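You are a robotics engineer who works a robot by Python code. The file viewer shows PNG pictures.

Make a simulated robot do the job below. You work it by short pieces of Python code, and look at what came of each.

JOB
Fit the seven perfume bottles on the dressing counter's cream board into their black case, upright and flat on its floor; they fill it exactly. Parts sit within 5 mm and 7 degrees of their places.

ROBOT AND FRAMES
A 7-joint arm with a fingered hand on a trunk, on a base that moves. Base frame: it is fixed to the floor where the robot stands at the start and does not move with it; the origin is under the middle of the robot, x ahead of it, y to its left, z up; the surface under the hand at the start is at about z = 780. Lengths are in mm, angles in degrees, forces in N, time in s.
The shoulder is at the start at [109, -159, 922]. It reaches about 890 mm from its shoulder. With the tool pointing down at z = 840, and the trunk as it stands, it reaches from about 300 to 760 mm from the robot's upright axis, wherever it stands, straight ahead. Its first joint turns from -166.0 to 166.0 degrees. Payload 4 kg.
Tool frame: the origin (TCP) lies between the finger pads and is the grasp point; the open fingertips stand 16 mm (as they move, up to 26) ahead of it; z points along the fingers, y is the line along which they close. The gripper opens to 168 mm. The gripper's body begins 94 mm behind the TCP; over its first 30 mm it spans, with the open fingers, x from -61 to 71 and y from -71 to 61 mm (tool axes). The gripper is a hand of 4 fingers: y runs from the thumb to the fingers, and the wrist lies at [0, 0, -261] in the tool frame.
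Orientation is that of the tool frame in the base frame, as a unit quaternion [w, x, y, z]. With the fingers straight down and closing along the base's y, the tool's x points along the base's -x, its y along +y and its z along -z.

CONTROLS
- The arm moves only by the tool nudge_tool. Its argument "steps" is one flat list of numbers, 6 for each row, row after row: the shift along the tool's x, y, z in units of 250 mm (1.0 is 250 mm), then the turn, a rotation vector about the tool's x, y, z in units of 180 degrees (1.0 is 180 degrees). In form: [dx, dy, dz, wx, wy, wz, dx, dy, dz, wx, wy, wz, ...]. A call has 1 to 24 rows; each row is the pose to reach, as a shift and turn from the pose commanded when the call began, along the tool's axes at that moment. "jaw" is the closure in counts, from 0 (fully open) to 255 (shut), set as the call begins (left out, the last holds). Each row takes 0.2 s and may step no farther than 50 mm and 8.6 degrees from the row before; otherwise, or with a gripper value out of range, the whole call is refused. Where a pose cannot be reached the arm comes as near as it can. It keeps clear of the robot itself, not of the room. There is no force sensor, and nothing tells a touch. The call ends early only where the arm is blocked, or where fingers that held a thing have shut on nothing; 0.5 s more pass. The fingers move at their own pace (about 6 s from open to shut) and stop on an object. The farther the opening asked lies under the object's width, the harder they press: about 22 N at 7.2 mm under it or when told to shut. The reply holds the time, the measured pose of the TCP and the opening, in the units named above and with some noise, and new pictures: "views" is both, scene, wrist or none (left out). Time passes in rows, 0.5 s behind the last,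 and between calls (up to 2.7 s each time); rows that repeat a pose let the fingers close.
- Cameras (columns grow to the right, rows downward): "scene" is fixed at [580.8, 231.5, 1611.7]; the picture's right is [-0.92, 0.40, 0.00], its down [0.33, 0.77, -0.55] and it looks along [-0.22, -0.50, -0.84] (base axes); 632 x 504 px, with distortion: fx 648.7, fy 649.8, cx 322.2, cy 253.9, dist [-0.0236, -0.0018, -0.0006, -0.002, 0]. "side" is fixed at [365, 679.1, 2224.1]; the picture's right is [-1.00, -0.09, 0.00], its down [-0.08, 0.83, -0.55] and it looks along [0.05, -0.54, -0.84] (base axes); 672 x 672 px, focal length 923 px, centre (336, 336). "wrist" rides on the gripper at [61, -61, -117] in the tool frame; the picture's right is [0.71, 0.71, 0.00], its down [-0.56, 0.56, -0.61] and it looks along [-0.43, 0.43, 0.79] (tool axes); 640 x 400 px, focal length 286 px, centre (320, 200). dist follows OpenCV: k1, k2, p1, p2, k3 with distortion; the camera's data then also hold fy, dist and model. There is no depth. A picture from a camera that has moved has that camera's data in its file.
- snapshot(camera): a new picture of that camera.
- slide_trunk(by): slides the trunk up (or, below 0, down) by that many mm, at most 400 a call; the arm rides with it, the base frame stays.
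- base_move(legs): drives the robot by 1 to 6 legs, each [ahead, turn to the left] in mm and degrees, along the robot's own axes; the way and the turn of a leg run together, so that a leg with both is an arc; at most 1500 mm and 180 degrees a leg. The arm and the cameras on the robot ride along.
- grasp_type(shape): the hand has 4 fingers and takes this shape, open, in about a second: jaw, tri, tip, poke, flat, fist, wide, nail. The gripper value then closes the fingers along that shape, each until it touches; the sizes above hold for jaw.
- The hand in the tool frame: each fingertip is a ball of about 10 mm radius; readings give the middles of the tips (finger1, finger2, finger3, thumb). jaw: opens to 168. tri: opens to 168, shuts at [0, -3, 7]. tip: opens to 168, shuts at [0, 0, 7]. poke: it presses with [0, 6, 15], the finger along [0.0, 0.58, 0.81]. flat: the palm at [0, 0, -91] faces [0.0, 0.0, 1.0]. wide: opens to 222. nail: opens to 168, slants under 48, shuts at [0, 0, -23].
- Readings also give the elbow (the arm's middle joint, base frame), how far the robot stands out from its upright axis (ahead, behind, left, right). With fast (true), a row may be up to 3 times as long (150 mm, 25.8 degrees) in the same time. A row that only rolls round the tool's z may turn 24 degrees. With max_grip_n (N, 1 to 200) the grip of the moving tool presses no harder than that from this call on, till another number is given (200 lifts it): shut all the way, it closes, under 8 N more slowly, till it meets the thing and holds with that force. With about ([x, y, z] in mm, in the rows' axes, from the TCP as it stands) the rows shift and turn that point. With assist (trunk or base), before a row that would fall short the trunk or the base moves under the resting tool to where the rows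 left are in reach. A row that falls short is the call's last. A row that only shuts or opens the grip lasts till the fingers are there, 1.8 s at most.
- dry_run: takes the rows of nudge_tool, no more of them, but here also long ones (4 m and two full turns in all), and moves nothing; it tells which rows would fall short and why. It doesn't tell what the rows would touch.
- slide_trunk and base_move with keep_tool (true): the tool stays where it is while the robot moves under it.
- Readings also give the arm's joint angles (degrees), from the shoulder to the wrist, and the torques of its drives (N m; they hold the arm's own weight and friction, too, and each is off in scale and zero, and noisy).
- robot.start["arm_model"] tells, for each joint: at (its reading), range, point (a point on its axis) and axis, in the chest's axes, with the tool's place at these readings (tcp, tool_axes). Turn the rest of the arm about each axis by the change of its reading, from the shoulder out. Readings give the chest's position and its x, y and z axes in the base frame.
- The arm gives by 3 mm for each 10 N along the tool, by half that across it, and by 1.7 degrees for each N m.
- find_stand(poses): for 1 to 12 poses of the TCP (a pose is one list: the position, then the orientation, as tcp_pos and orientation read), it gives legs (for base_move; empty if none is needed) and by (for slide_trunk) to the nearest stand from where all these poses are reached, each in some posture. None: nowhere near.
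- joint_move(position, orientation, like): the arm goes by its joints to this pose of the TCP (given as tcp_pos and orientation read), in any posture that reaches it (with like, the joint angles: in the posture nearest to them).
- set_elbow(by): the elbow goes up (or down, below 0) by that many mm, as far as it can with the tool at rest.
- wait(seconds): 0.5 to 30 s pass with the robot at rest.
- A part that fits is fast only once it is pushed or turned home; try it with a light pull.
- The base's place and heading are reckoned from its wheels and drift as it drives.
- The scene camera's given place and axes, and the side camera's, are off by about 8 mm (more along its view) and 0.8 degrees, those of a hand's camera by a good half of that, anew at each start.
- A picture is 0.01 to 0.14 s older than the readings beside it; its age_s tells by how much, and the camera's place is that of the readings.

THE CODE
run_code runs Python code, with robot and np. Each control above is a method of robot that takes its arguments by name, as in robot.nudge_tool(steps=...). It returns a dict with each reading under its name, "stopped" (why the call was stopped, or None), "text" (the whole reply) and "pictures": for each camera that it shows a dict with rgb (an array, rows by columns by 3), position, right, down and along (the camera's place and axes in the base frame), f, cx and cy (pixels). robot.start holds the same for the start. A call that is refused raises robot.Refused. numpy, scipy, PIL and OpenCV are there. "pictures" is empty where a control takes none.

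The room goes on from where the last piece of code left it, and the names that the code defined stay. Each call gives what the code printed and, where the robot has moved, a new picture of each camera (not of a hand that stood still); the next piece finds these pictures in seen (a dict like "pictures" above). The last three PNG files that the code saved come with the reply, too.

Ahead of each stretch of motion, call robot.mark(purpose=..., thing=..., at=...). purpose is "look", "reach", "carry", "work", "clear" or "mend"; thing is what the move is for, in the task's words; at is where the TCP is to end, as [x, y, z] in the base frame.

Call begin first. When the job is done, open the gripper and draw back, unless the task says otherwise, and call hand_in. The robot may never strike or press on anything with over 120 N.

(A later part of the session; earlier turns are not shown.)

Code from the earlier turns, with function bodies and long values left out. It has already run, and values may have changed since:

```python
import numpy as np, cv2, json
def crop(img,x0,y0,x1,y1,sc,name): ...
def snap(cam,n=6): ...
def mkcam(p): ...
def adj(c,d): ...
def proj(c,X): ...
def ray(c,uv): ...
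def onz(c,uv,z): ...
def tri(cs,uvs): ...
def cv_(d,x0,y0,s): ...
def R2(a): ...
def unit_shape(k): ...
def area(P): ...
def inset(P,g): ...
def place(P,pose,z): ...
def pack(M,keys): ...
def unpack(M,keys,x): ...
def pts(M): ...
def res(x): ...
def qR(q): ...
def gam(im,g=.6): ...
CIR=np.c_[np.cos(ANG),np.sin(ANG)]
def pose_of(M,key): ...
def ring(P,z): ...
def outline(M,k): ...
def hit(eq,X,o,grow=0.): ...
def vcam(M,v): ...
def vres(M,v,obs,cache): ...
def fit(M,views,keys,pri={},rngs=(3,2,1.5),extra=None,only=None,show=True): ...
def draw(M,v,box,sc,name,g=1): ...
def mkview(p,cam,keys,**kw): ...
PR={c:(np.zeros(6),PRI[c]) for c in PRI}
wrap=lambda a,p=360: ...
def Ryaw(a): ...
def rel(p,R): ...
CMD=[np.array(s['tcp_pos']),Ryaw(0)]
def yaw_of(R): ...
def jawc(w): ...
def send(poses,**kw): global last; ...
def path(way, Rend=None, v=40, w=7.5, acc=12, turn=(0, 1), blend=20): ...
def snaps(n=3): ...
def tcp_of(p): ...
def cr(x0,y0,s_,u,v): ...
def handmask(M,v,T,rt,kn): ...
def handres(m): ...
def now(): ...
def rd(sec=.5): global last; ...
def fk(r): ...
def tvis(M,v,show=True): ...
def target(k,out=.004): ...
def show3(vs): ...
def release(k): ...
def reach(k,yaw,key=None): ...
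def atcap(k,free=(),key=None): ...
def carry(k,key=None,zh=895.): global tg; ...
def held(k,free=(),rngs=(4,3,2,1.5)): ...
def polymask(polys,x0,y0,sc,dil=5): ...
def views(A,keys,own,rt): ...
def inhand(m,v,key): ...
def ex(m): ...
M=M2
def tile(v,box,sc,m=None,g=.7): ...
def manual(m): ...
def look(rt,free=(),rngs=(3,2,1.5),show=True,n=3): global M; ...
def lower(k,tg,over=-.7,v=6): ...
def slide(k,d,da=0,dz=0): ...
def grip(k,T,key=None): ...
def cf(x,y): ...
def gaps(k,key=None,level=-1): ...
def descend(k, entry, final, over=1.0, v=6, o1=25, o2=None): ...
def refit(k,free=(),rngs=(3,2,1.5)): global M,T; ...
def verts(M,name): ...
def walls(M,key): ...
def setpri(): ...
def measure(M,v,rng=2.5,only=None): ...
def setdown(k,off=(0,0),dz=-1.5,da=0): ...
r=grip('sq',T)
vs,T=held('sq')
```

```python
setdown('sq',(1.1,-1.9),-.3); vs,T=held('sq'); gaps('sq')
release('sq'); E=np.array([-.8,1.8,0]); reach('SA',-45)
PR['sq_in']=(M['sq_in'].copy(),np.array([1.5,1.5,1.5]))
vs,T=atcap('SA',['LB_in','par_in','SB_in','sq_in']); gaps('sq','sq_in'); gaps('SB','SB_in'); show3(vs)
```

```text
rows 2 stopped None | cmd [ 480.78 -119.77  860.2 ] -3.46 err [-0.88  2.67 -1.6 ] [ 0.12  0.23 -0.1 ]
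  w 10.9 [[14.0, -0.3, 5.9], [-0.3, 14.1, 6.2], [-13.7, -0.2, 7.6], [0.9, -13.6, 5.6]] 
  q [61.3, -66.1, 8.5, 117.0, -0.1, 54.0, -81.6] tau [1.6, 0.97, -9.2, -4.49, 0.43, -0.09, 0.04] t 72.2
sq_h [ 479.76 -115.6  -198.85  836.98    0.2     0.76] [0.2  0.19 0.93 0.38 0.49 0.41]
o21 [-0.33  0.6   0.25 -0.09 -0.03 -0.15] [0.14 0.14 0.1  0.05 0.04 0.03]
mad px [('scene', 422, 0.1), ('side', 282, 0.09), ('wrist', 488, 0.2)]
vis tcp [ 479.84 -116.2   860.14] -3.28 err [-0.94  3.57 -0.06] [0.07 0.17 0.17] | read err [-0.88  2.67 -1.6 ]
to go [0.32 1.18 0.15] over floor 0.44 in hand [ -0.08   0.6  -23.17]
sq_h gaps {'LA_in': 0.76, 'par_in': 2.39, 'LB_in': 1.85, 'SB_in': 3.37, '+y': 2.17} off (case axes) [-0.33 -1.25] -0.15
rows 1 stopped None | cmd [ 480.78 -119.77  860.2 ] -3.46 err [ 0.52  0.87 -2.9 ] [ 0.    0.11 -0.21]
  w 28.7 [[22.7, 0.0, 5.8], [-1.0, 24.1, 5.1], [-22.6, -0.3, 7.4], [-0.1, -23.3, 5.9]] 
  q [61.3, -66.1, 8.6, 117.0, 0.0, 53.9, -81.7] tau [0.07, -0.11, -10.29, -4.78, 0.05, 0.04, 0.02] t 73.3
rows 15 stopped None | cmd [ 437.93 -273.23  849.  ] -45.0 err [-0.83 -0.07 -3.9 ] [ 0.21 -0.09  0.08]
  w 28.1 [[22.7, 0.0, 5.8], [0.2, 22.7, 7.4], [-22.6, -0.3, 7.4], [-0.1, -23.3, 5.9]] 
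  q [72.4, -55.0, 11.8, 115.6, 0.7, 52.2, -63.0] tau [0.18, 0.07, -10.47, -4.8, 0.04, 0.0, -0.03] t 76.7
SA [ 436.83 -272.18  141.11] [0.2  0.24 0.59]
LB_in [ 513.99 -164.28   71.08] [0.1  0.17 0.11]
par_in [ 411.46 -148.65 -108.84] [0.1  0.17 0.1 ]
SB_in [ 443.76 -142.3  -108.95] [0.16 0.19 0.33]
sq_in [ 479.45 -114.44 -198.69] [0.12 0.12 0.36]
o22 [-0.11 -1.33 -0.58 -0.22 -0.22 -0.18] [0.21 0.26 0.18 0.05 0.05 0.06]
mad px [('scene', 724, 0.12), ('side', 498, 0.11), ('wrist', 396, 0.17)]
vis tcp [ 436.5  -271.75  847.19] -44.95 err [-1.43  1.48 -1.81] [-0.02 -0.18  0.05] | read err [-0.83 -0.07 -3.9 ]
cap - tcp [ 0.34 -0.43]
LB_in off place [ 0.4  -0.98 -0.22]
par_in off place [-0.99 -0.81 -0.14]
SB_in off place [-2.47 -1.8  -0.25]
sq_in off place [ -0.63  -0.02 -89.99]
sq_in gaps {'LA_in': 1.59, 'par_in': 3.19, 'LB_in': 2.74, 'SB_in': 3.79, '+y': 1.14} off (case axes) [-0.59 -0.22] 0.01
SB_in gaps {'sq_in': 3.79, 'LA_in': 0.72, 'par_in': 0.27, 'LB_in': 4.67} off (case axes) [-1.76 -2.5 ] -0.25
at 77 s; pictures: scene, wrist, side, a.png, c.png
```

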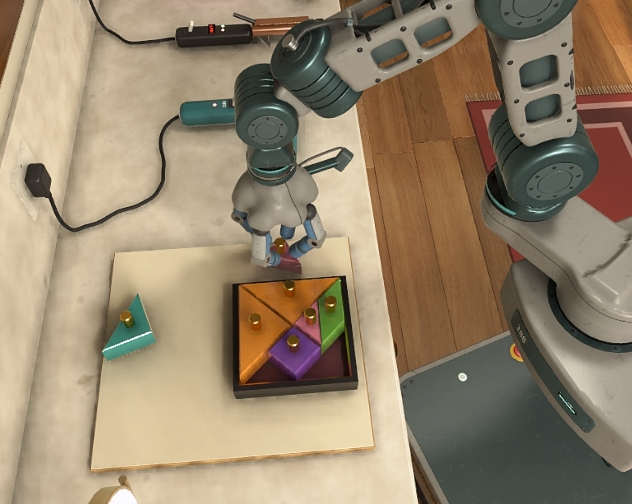

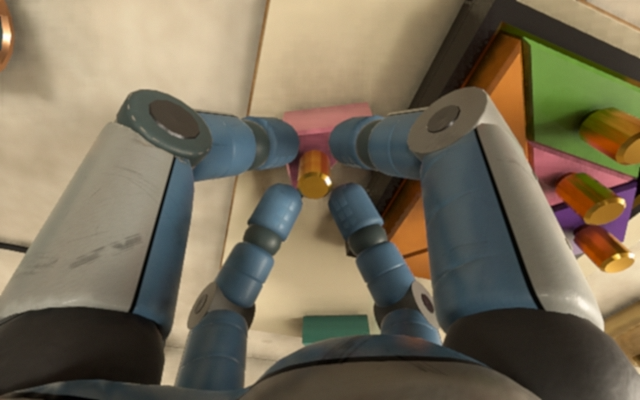

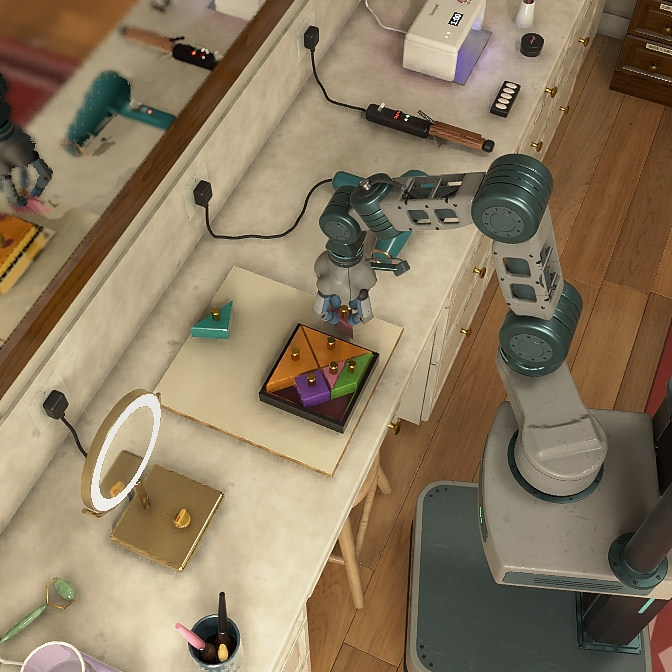

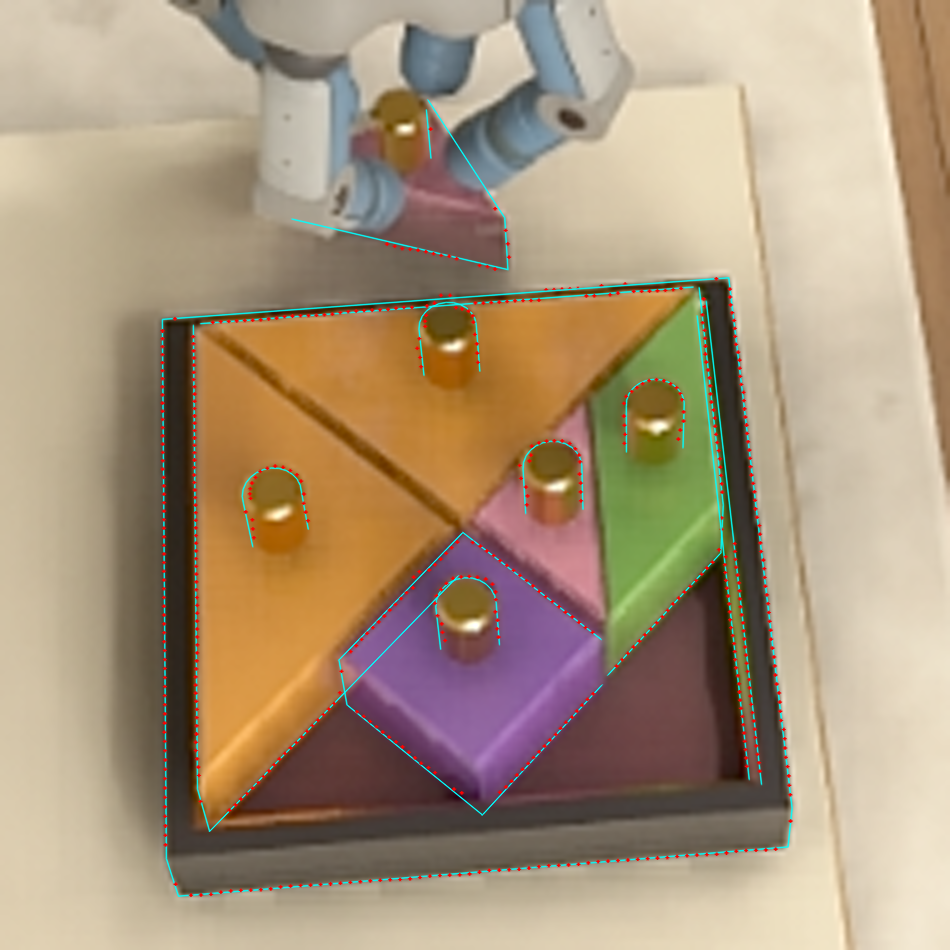

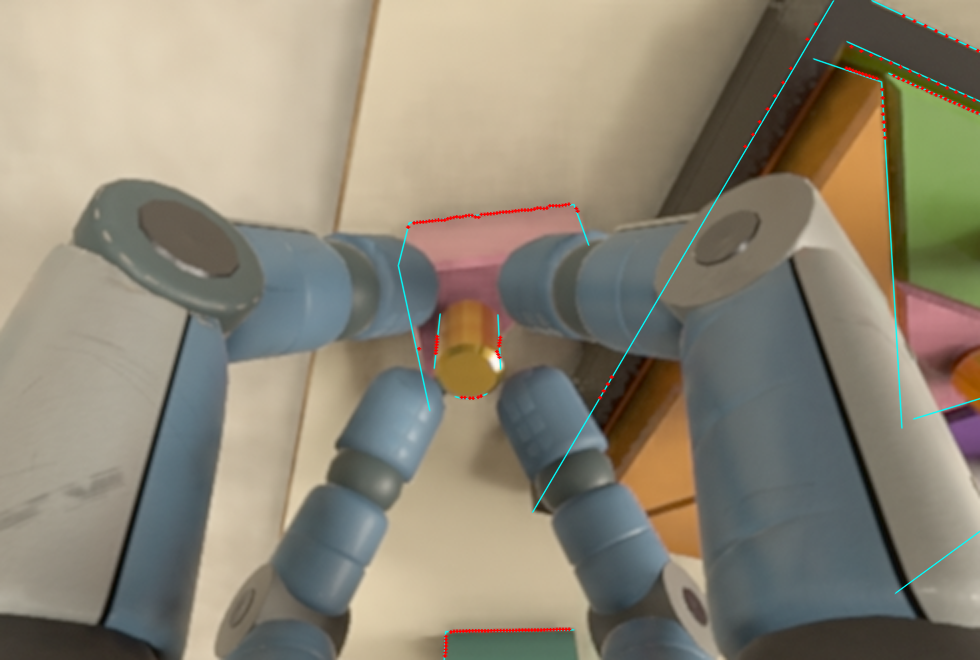

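```python
setpri()
r=grip('SA',T)
if 9<r['gripper_width']<16:
    EP=np.array([-.5,1.5])-cf(0,1.); carry('SA',zh=894); vs,T=held('SA'); gaps('SA')
    draw(M,vs[0],(200,250,370,420),6,'a.png',.7);draw(M,vs[1],(240,300,380,440),7,'b.png',.7);draw(M,vs[2],(160,0,460,260),4,'c.png',.7)
```

```text
rows 1 stopped None | cmd [ 437.93 -273.23  849.  ] -45.0 err [-0.73 -0.07 -3.9 ] [ 0.21 -0.09  0.08]
  w 13.0 [[14.4, 0.2, 6.3], [0.1, 14.0, 6.6], [-13.9, 0.2, 6.6], [-0.1, -15.1, 6.3]] 
  q [72.4, -55.0, 11.8, 115.6, 0.7, 52.2, -62.9] tau [0.18, -0.06, -10.74, -4.68, 0.0, 0.02, 0.01] t 77.9
rows 16 stopped None | cmd [ 522.18 -103.91  894.  ] -24.81 err [-0.68  0.91 -0.8 ] [-0.09  0.14 -0.15]
  w 13.0 [[14.4, 0.2, 6.3], [0.1, 14.0, 6.6], [-14.0, -0.6, 5.3], [-0.1, -15.1, 6.3]] 
  q [56.6, -62.4, 11.5, 105.6, 0.3, 62.3, -59.4] tau [0.29, -0.23, -11.4, -5.04, -0.11, 0.0, 0.06] t 81.7
now [ 522.69 -102.77  893.82] -24.83 err [ 0.51  1.14 -0.18] [-0.06  0.17 -0.02]
SA_h [ 522.61 -102.04  163.63  870.52   -0.37    1.44] [0.21 0.16 0.35 0.26 0.36 0.48]
o23 [ 0.15  0.75 -0.77 -0.05  0.14  0.3 ] [0.18 0.21 0.16 0.06 0.05 0.03]
mad px [('scene', 436, 0.12), ('side', 317, 0.1), ('wrist', 561, 0.24)]
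vis tcp [ 522.71 -102.21  894.95] -24.98 err [0.53 1.71 0.95] [ 0.24  0.23 -0.17] | read err [-0.68  0.91 -0.8 ]
to go [-1.25 -1.32 -2.32] over floor 33.99 in hand [ -0.1    0.17 -24.43]
SA_h gaps {'sq_in': 1.76, 'LB_in': 2.81, '+x': 1.96, '+y': -2.04} off (case axes) [0.11 1.23] 2.32
at 82 s; pictures: scene, wrist, side, a.png, b.png, c.png
```

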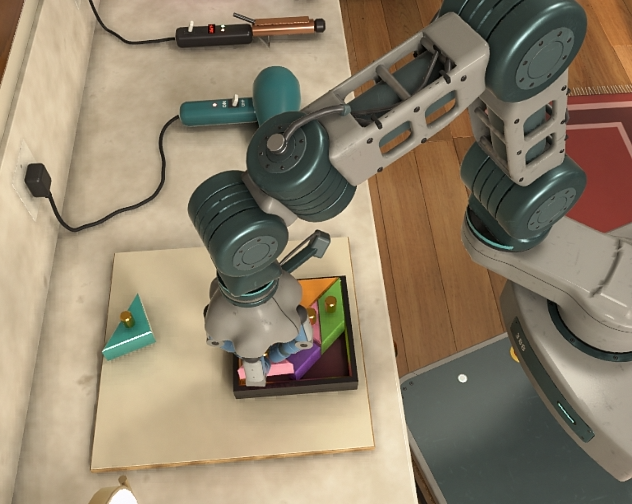

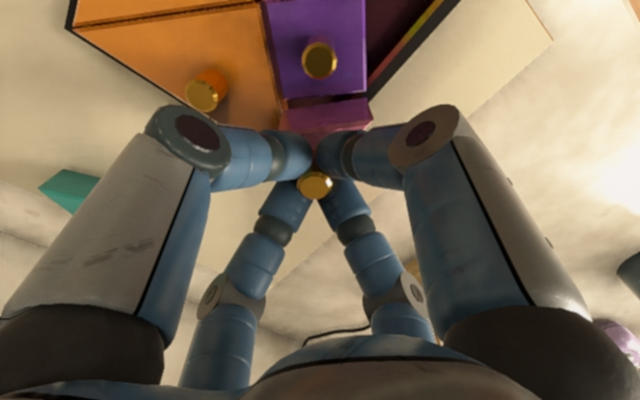

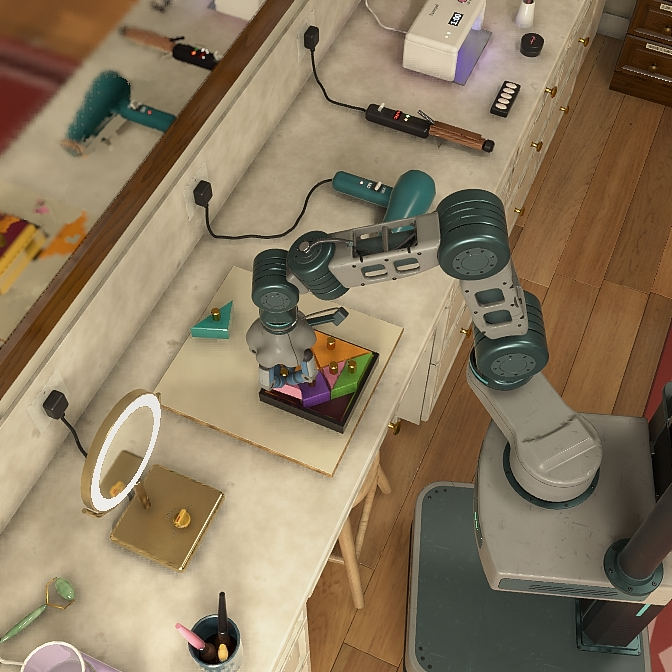

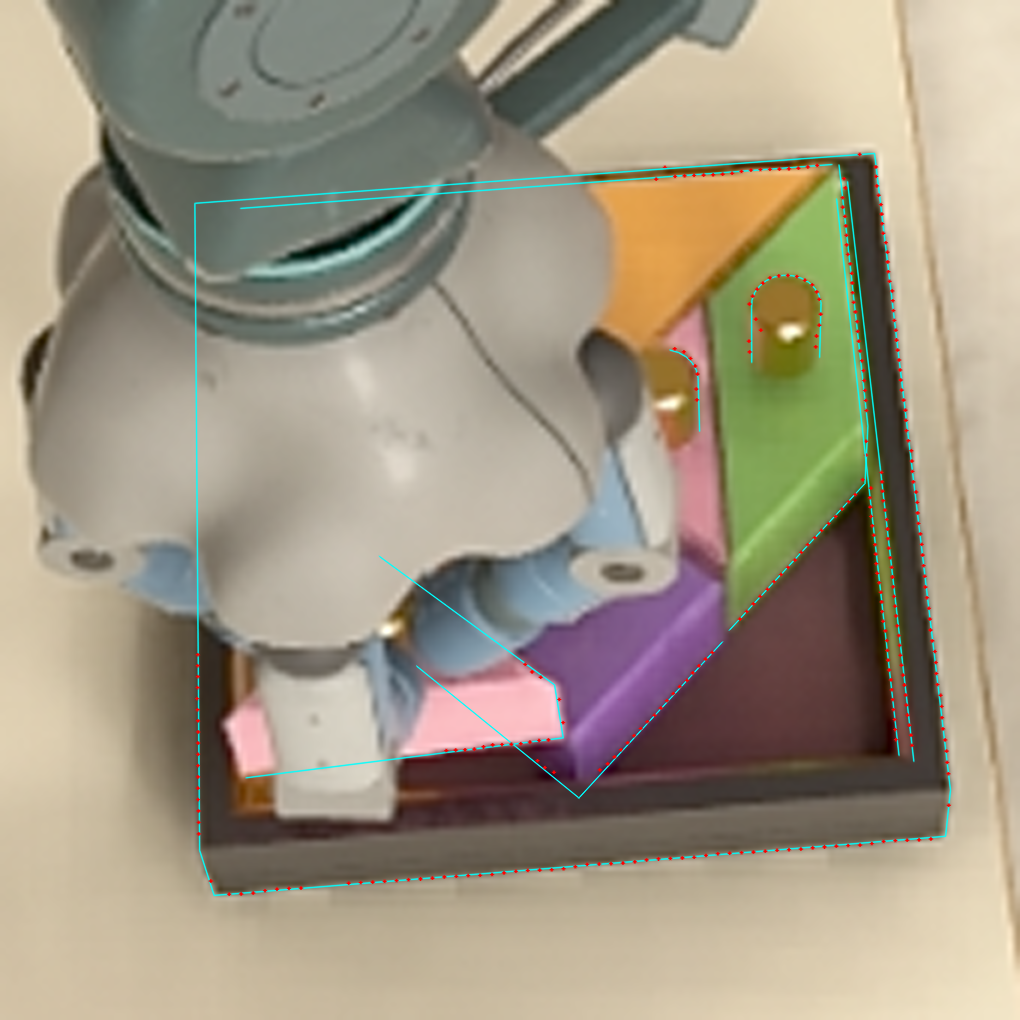

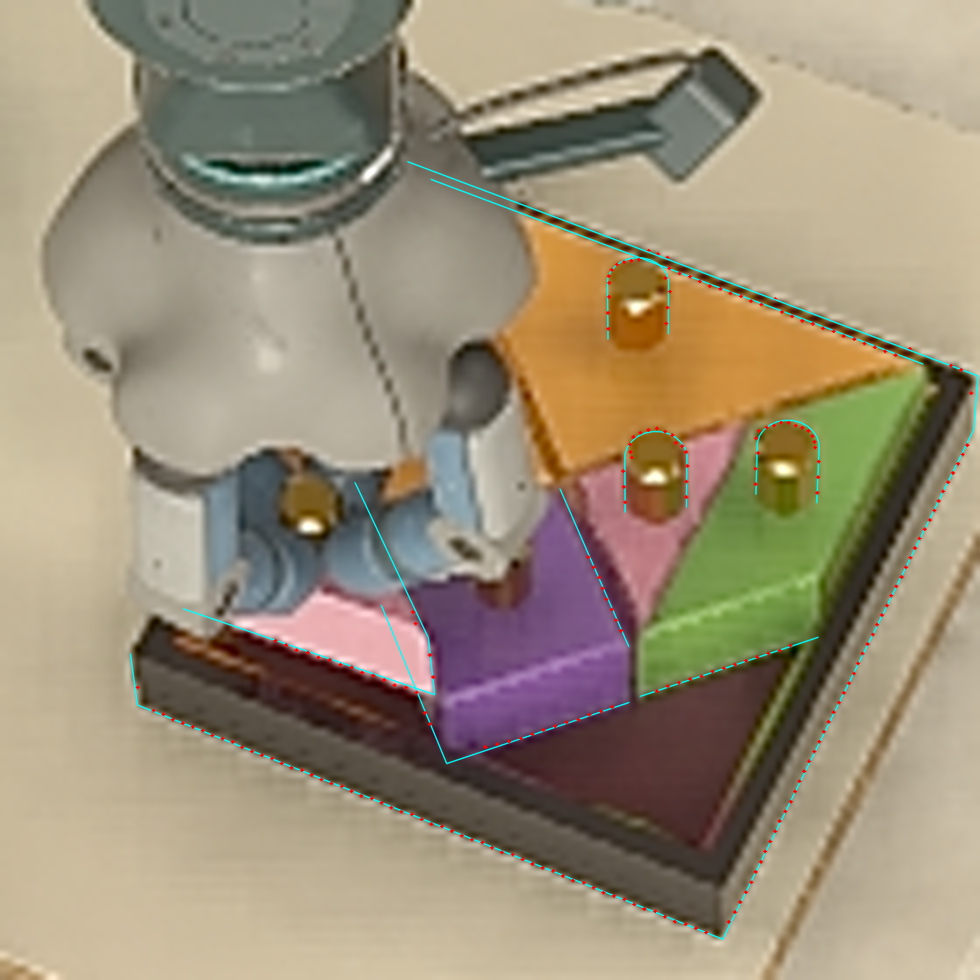

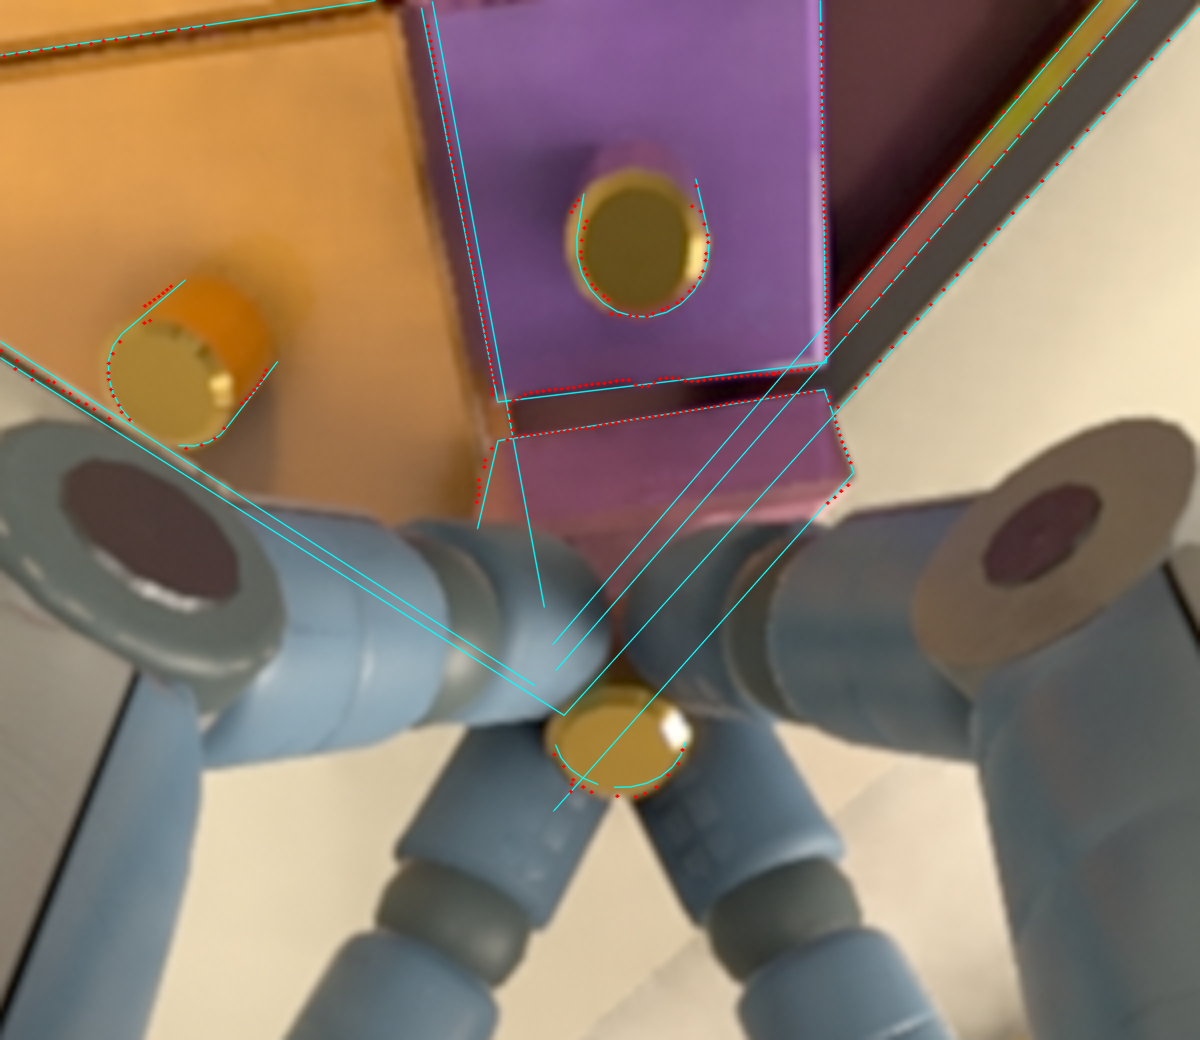

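```python
descend('SA',(.1,.9),(.1,-.4),over=17,o1=27,v=5); vs,T=held('SA',rngs=(3,2,1.5)); gaps('SA'); gaps('SA',level=0)
draw(M,vs[0],(200,250,370,420),6,'a.png',.7);draw(M,vs[2],(160,0,460,260),4,'c.png',.7)
```

```text
[array([-0.27, -0.35, -2.  ]), array([-0.27, -0.35, -6.99]), array([ -0.68,  -1.58, -16.99])] -2.321847131303059
rows 6 stopped None | cmd [ 521.5  -105.49  877.01] -27.13 err [-0.8   2.39 -3.31] [0.03 0.11 0.06]
  w 12.5 [[14.4, 0.2, 6.3], [0.1, 14.0, 6.6], [-14.0, -0.6, 5.3], [-0.1, -15.1, 6.3]] 
  q [56.9, -62.6, 12.7, 107.9, 0.0, 58.9, -57.3] tau [0.7, 0.12, -11.51, -4.87, -0.04, 0.09, 0.03] t 84.1
SA_h [ 519.76 -102.95  161.27  853.99   -0.09    1.27] [0.2  0.17 0.7  0.39 0.38 0.51]
o24 [-1.43  0.33 -0.49 -0.1   0.1   0.26] [0.17 0.18 0.17 0.06 0.05 0.03]
mad px [('scene', 402, 0.12), ('side', 288, 0.09), ('wrist', 465, 0.2)]
vis tcp [ 520.17 -103.07  876.31] -27.09 err [-1.32  2.42 -0.7 ] [0.24 0.32 0.04] | read err [-0.8   2.39 -3.31]
to go [ 1.6  -0.41  0.04] over floor 17.46 in hand [ -0.41   0.11 -22.32]
SA_h gaps {'sq_in': 0.2, 'LB_in': 3.98, '+x': 3.84, '+y': 0.9} off (case axes) [-2.26 -0.38] -0.04
SA_h gaps {'sq_in': 0.81, 'LB_in': 3.73, '+x': 3.23, '+y': 0.65} off (case axes) [-1.64 -0.12] -0.04
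at 84 s; pictures: scene, wrist, side, a.png, c.png
```

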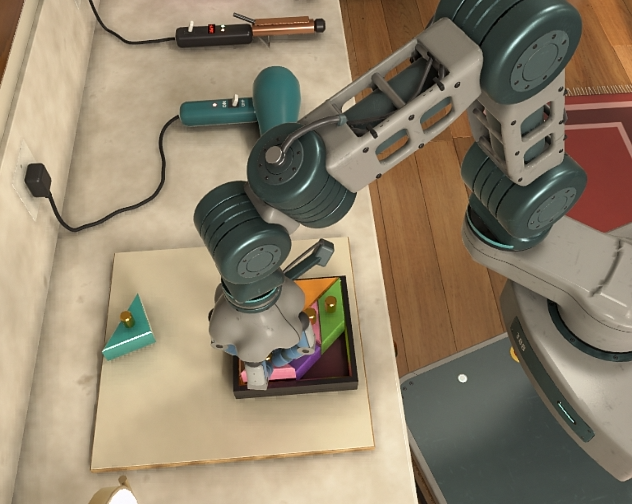

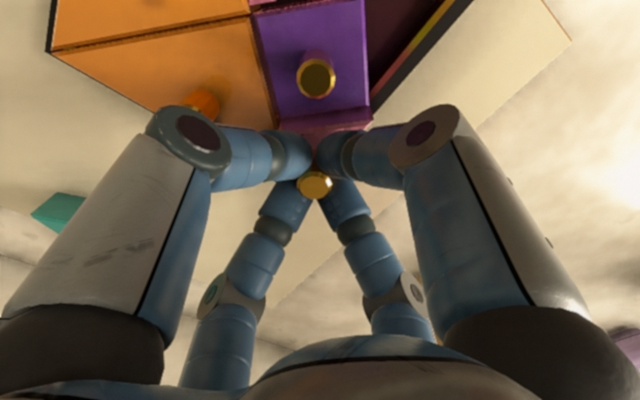

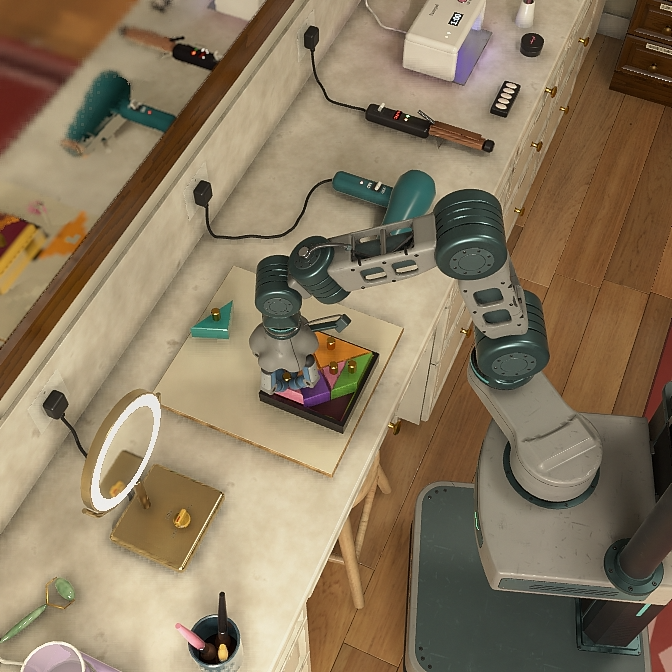

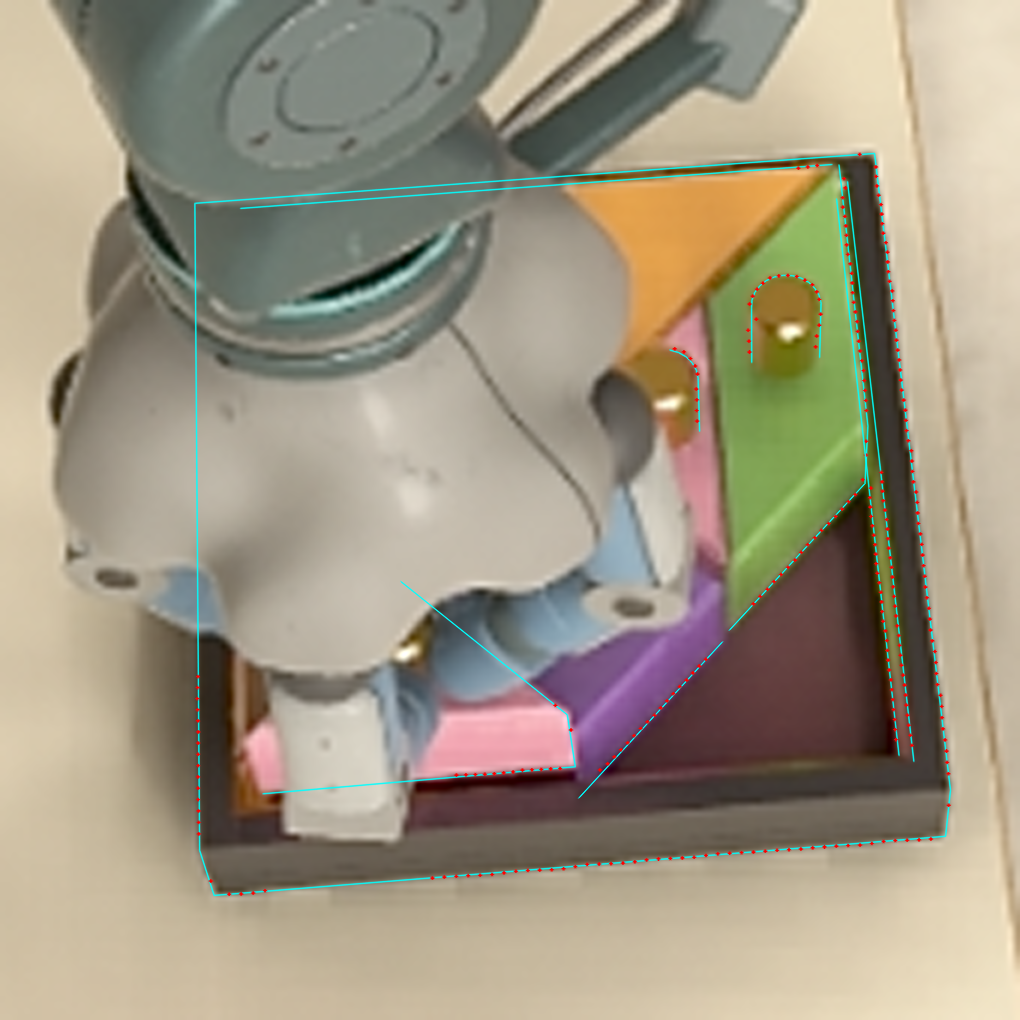

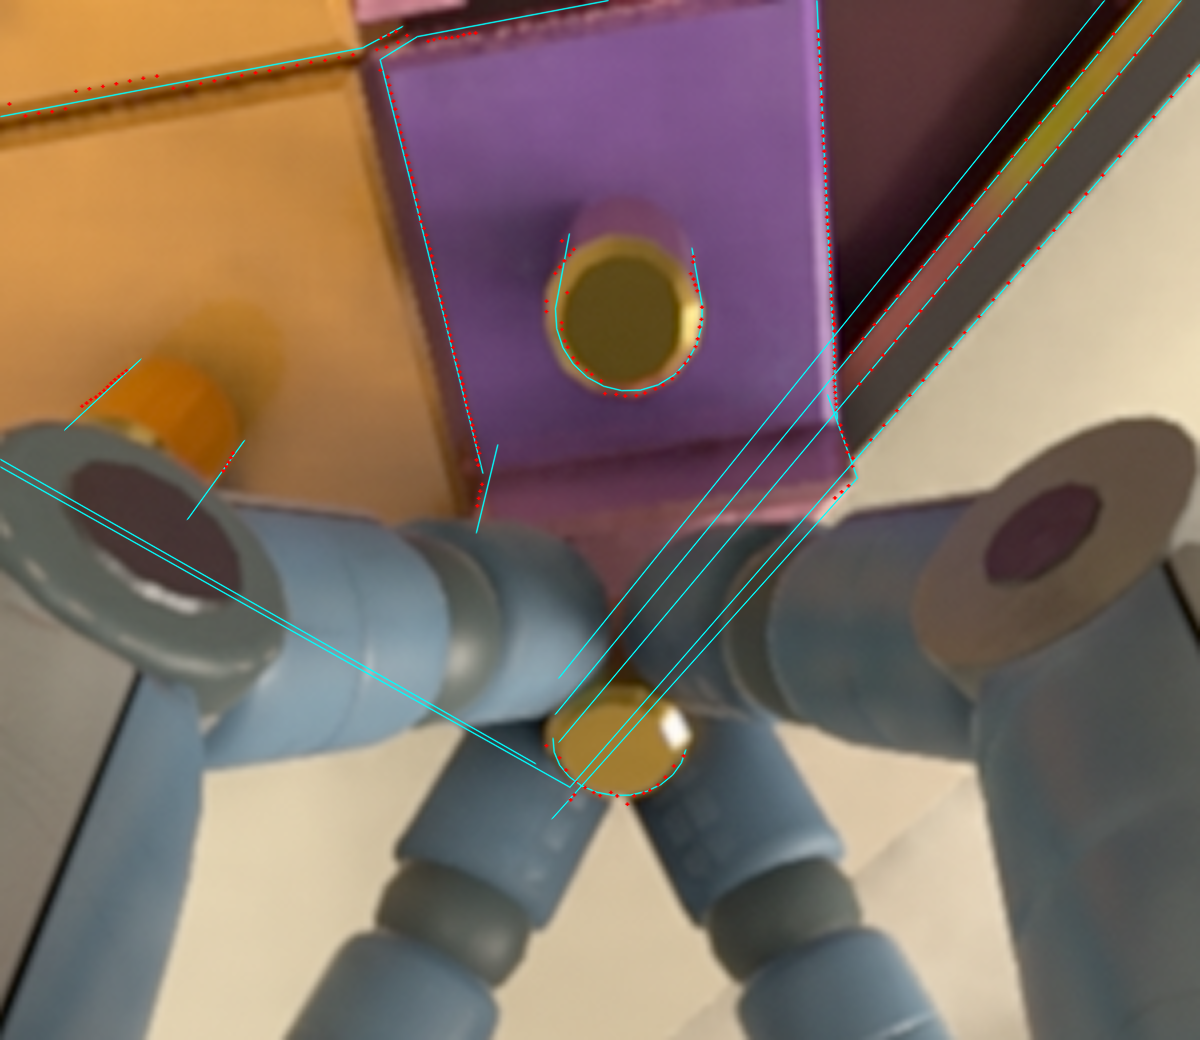

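```python
descend('SA',None,(-.2,-.4),over=0,o2=12,v=5); vs,T=held('SA',rngs=(3,2,1.5)); gaps('SA'); gaps('SA',level=0)
```

```text
[array([ 1.81, -0.69, -5.46]), array([  1.81,  -0.69, -17.46])] 0.0370893203979108
rows 6 stopped None | cmd [ 523.31 -106.18  859.55] -27.09 err [-1.71  0.88 -1.15] [-0.06  0.25 -0.09]
  w 12.5 [[14.4, 0.2, 6.3], [0.1, 14.0, 6.6], [-13.3, 0.1, 6.8], [-0.1, -15.1, 6.3]] 
  q [56.9, -62.5, 14.7, 108.9, 0.1, 55.9, -57.5] tau [-0.07, -0.35, -11.41, -4.62, -0.03, -0.04, 0.0] t 85.8
SA_h [ 521.43 -103.76  160.76  836.91    0.09    0.9 ] [0.37 0.33 0.79 0.54 0.54 0.54]
o25 [-0.95 -0.73 -1.45 -0.18  0.22  0.17] [0.14 0.14 0.12 0.05 0.04 0.03]
mad px [('scene', 382, 0.12), ('side', 264, 0.1), ('wrist', 491, 0.25)]
vis tcp [ 521.43 -104.15  859.6 ] -27.08 err [-1.88  2.03  0.05] [0.3  0.2  0.01] | read err [-1.71  0.88 -1.15]
to go [-0.07  0.4   0.55] over floor 0.38 in hand [ -0.     0.38 -22.69]
SA_h gaps {'sq_in': 1.4, 'LB_in': 2.39, '+x': 1.75, '+y': 0.69} off (case axes) [-0.27 -0.46] -0.55
SA_h gaps {'sq_in': 1.8, 'LB_in': 2.14, '+x': 1.29, '+y': 0.58} off (case axes) [ 0.19 -0.36] -0.55
at 86 s; pictures: scene, wrist, side
```

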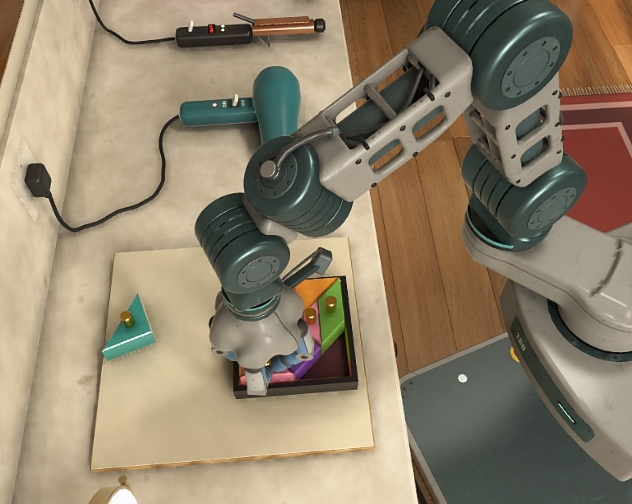

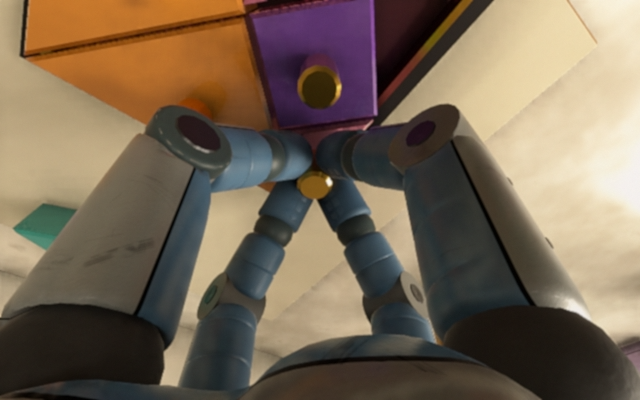

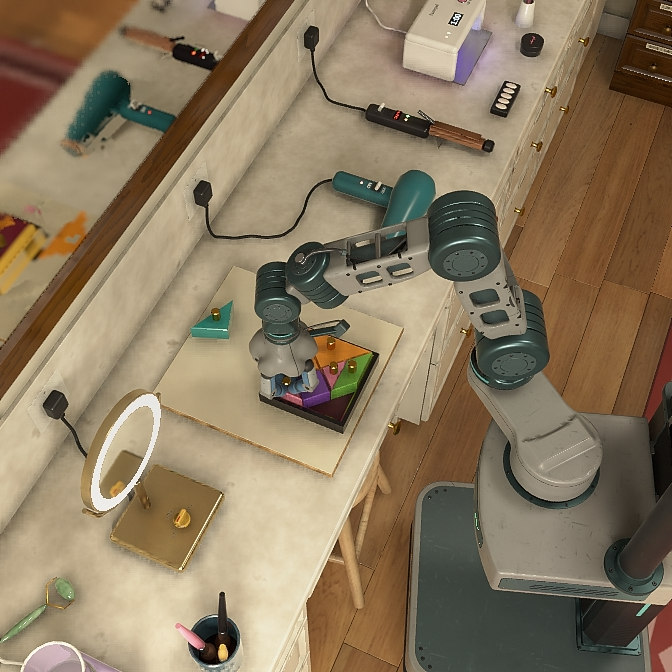

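```python
tm=target('M')
def clear(yaw):
    rim=np.concatenate([ring(CIR*8+M[k][:2]-tm[:2],10.) for k in('sq_in','SB_in','par_in')]); best=99
    for a in np.radians(yaw+np.arange(4)*90):
        ax=np.array([[(23.5+.72*h)*np.cos(a),(23.5+.72*h)*np.sin(a),h] for h in np.arange(0,40.)]); best=min(best,np.linalg.norm(rim[:,None]-ax[None],axis=2).min()-12)
    return best
ys=np.arange(10,41); yb=ys[np.argmax([clear(y) for y in ys])]; print(yb,clear(yb))
yp=yb-wrap(tm[2]-M['M'][2])
d=robot.dry_run(steps=rel(np.r_[CMD[0][:2],905],CMD[1])+rel(np.r_[M['M'][:2],905],Ryaw(yp))+rel(np.r_[M['M'][:2],849],Ryaw(yp))); print(yp,d['text'][:200])
if d['text'].startswith('every'):
    release('SA'); E=np.array([-.1,1.8,0]); reach('M',yp)
    PR['SA_in']=(M['SA_in'].copy(),np.array([1.5,1.5,1.5]))
    vs,T=atcap('M',['LB_in','par_in','SB_in','sq_in','SA_in']); gaps('sq','sq_in'); gaps('SA','SA_in'); show3(vs)
```

```text
26 6.143429698103656
45.88553817711224 every row is in reach
fingertips at the last pose, as now bent (base frame): [[658.0, -253.0, 841.0], [658.0, -232.0, 840.0], [678.0, -232.0, 840.0], [679.0, -252.0, 841.0]]
rows 1 stopped None | cmd [ 523.31 -106.18  859.55] -27.09 err [-1.51  1.18 -2.85] [-0.06  0.25  0.13]
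  w 28.6 [[22.7, 0.1, 6.1], [0.1, 22.8, 7.3], [-22.9, -0.5, 6.9], [-0.6, -23.6, 6.5]] 
  q [56.9, -62.4, 14.8, 108.8, 0.1, 55.9, -57.5] tau [0.34, 0.06, -11.48, -4.85, -0.03, 0.07, 0.02] t 86.8
rows 17 stopped None | cmd [ 668.96 -244.59  849.  ] 45.89 err [ 0.54  0.89 -2.3 ] [0.17 0.19 0.02]
  w 28.8 [[22.7, 0.1, 6.1], [0.1, 22.8, 7.3], [-22.9, -0.5, 6.9], [-1.3, -23.4, 6.6]] 
  q [50.7, -37.4, 47.7, 57.8, -0.8, 73.9, -148.6] tau [0.17, 0.11, -18.08, -5.37, 0.02, 0.01, 0.03] t 90.7
M [ 669.11 -242.84   46.27] [0.26 0.13 0.2 ]
LB_in [ 514.05 -164.26   70.88] [0.08 0.16 0.11]
par_in [ 411.5  -148.6  -108.87] [0.16 0.19 0.23]
SB_in [ 443.85 -142.52 -108.95] [0.25 0.31 0.35]
sq_in [ 479.53 -114.51 -198.75] [0.13 0.13 0.29]
SA_in [ 521.   -104.5   160.99] [0.3  0.33 0.98]
o26 [-1.21 -0.88 -0.53  0.02 -0.   -0.06] [0.39 0.26 0.3  0.08 0.07 0.05]
mad px [('scene', 641, 0.1), ('side', 424, 0.12), ('wrist', 135, 0.11)]
vis tcp [ 669.03 -242.87  846.96] 46.08 err [ 0.07  1.72 -2.04] [-0.01  0.03  0.19] | read err [ 0.54  0.89 -2.3 ]
cap - tcp [0.08 0.03]
LB_in off place [ 0.46 -0.96 -0.42]
par_in off place [-0.96 -0.76 -0.17]
SB_in off place [-2.38 -2.02 -0.25]
sq_in off place [ -0.55  -0.09 -90.06]
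SA_in off place [-0.36 -1.14 -0.31]
sq_in gaps {'LA_in': 1.53, 'par_in': 3.19, 'LB_in': 2.58, 'SA_in': 1.15, 'SB_in': 3.88, '+y': 1.18} off (case axes) [-0.49 -0.26] -0.06
SA_in gaps {'sq_in': 1.15, 'LB_in': 1.95, '+x': 1.5, '+y': 1.55} off (case axes) [ 0.03 -1.19] -0.31
at 91 s; pictures: scene, wrist, side, a.png, c.png
```

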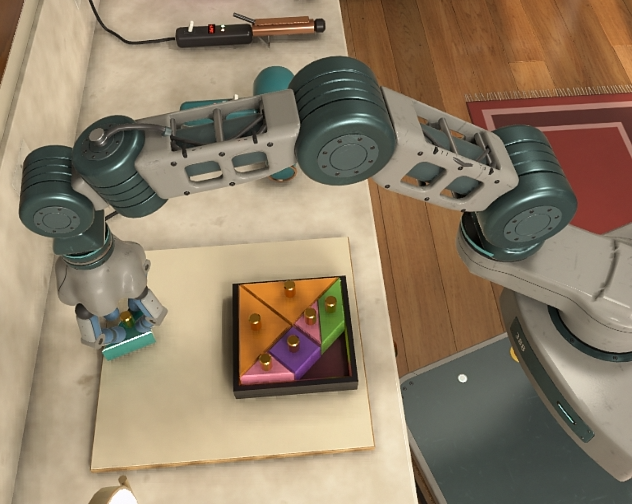

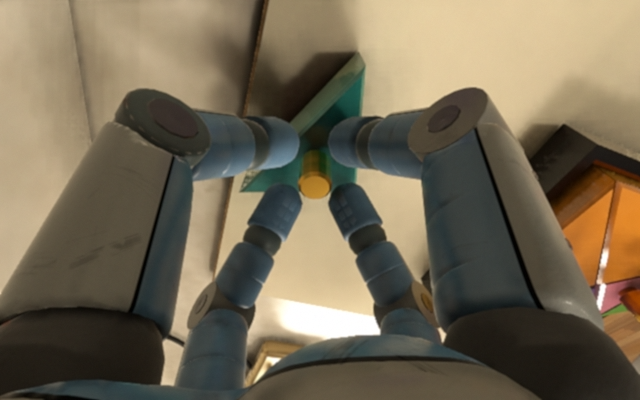

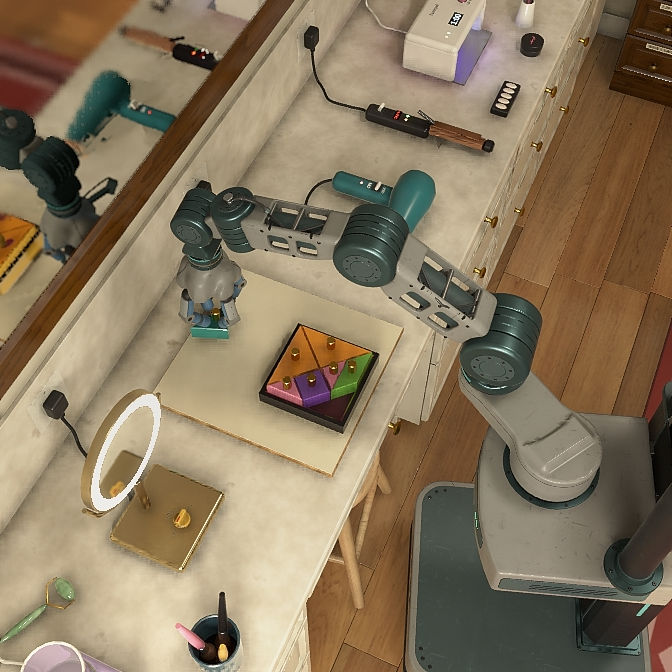

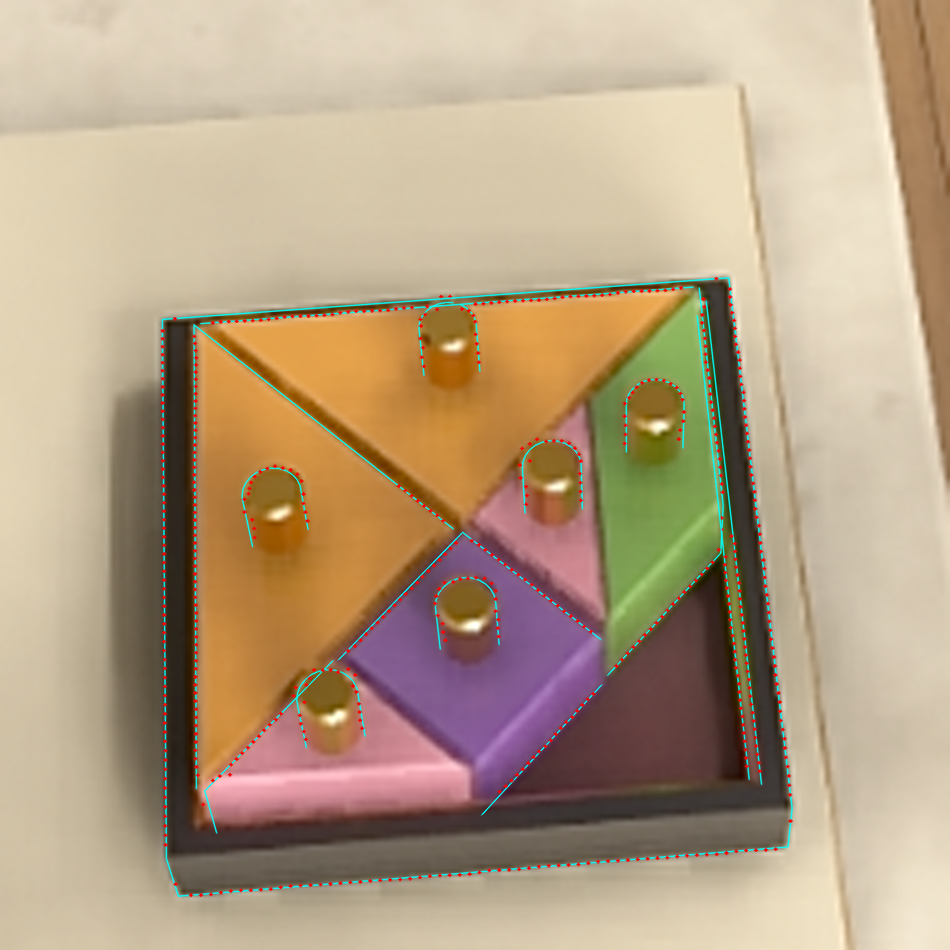

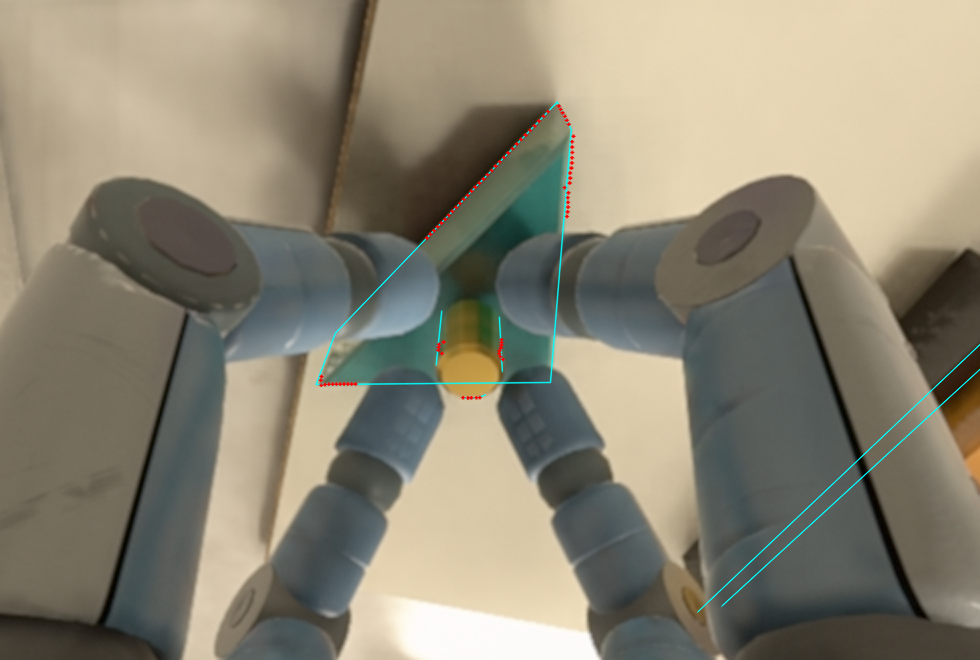

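```python
setpri()
r=grip('M',T)
if 9<r['gripper_width']<16:
    EP=np.array([-1.,2.])-cf(-1.2,1.2); carry('M',zh=893); vs,T=held('M'); gaps('M')
    draw(M,vs[0],(230,260,400,420),6,'a.png',.7);draw(M,vs[1],(255,305,395,445),7,'b.png',.7);draw(M,vs[2],(160,0,460,260),4,'c.png',.7)
```

```text
rows 1 stopped None | cmd [ 668.96 -244.59  849.  ] 45.89 err [-0.56 -0.01 -3.1 ] [0.11 0.04 0.02]
  w 11.8 [[14.1, 0.2, 5.4], [-0.2, 15.8, 6.9], [-15.5, -0.4, 5.5], [0.2, -14.3, 6.3]] 
  q [50.9, -37.5, 47.6, 58.1, -0.8, 73.8, -148.6] tau [-0.13, -0.5, -18.42, -5.25, -0.05, -0.03, 0.07] t 92.1
rows 19 stopped None | cmd [439.21 -88.47 893.  ] 25.92 err [-1.01  0.27 -2.5 ] [-0.19  0.31  0.32]
  w 11.8 [[14.1, 0.2, 5.4], [-0.2, 15.8, 6.9], [-15.5, -0.4, 5.5], [0.2, -14.3, 6.3]] 
  q [64.5, -77.2, 0.4, 120.0, 0.7, 59.2, -104.1] tau [0.79, -0.04, -9.36, -5.06, -0.07, -0.03, -0.05] t 96.2
now [438.47 -86.11 891.69] 26.16 err [-0.75  2.36 -1.31] [-0.21  0.24  0.24]
M_h [439.49 -86.28  27.09 869.92  -1.35  -0.43] [0.16 0.13 0.21 0.22 0.37 0.27]
o27 [-1.16  0.38 -0.57  0.01  0.05  0.02] [0.24 0.24 0.2  0.08 0.07 0.07]
mad px [('scene', 333, 0.09), ('side', 236, 0.09), ('wrist', 451, 0.15)]
vis tcp [439.43 -86.52 892.35] 26.17 err [ 0.22  1.95 -0.65] [-0.2   0.29  0.25] | read err [-1.01  0.27 -2.5 ]
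to go [-0.52 -1.71 -0.78] over floor 33.38 in hand [  0.06   0.24 -22.44]
M_h gaps {'sq_in': 1.88, 'par_in': 1.69, 'SA_in': 4.49, 'SB_in': 3.81, '-x': 0.67, '+y': -1.22} off (case axes) [0.39 1.19] 0.78
at 96 s; pictures: scene, wrist, side, a.png, b.png, c.png
```

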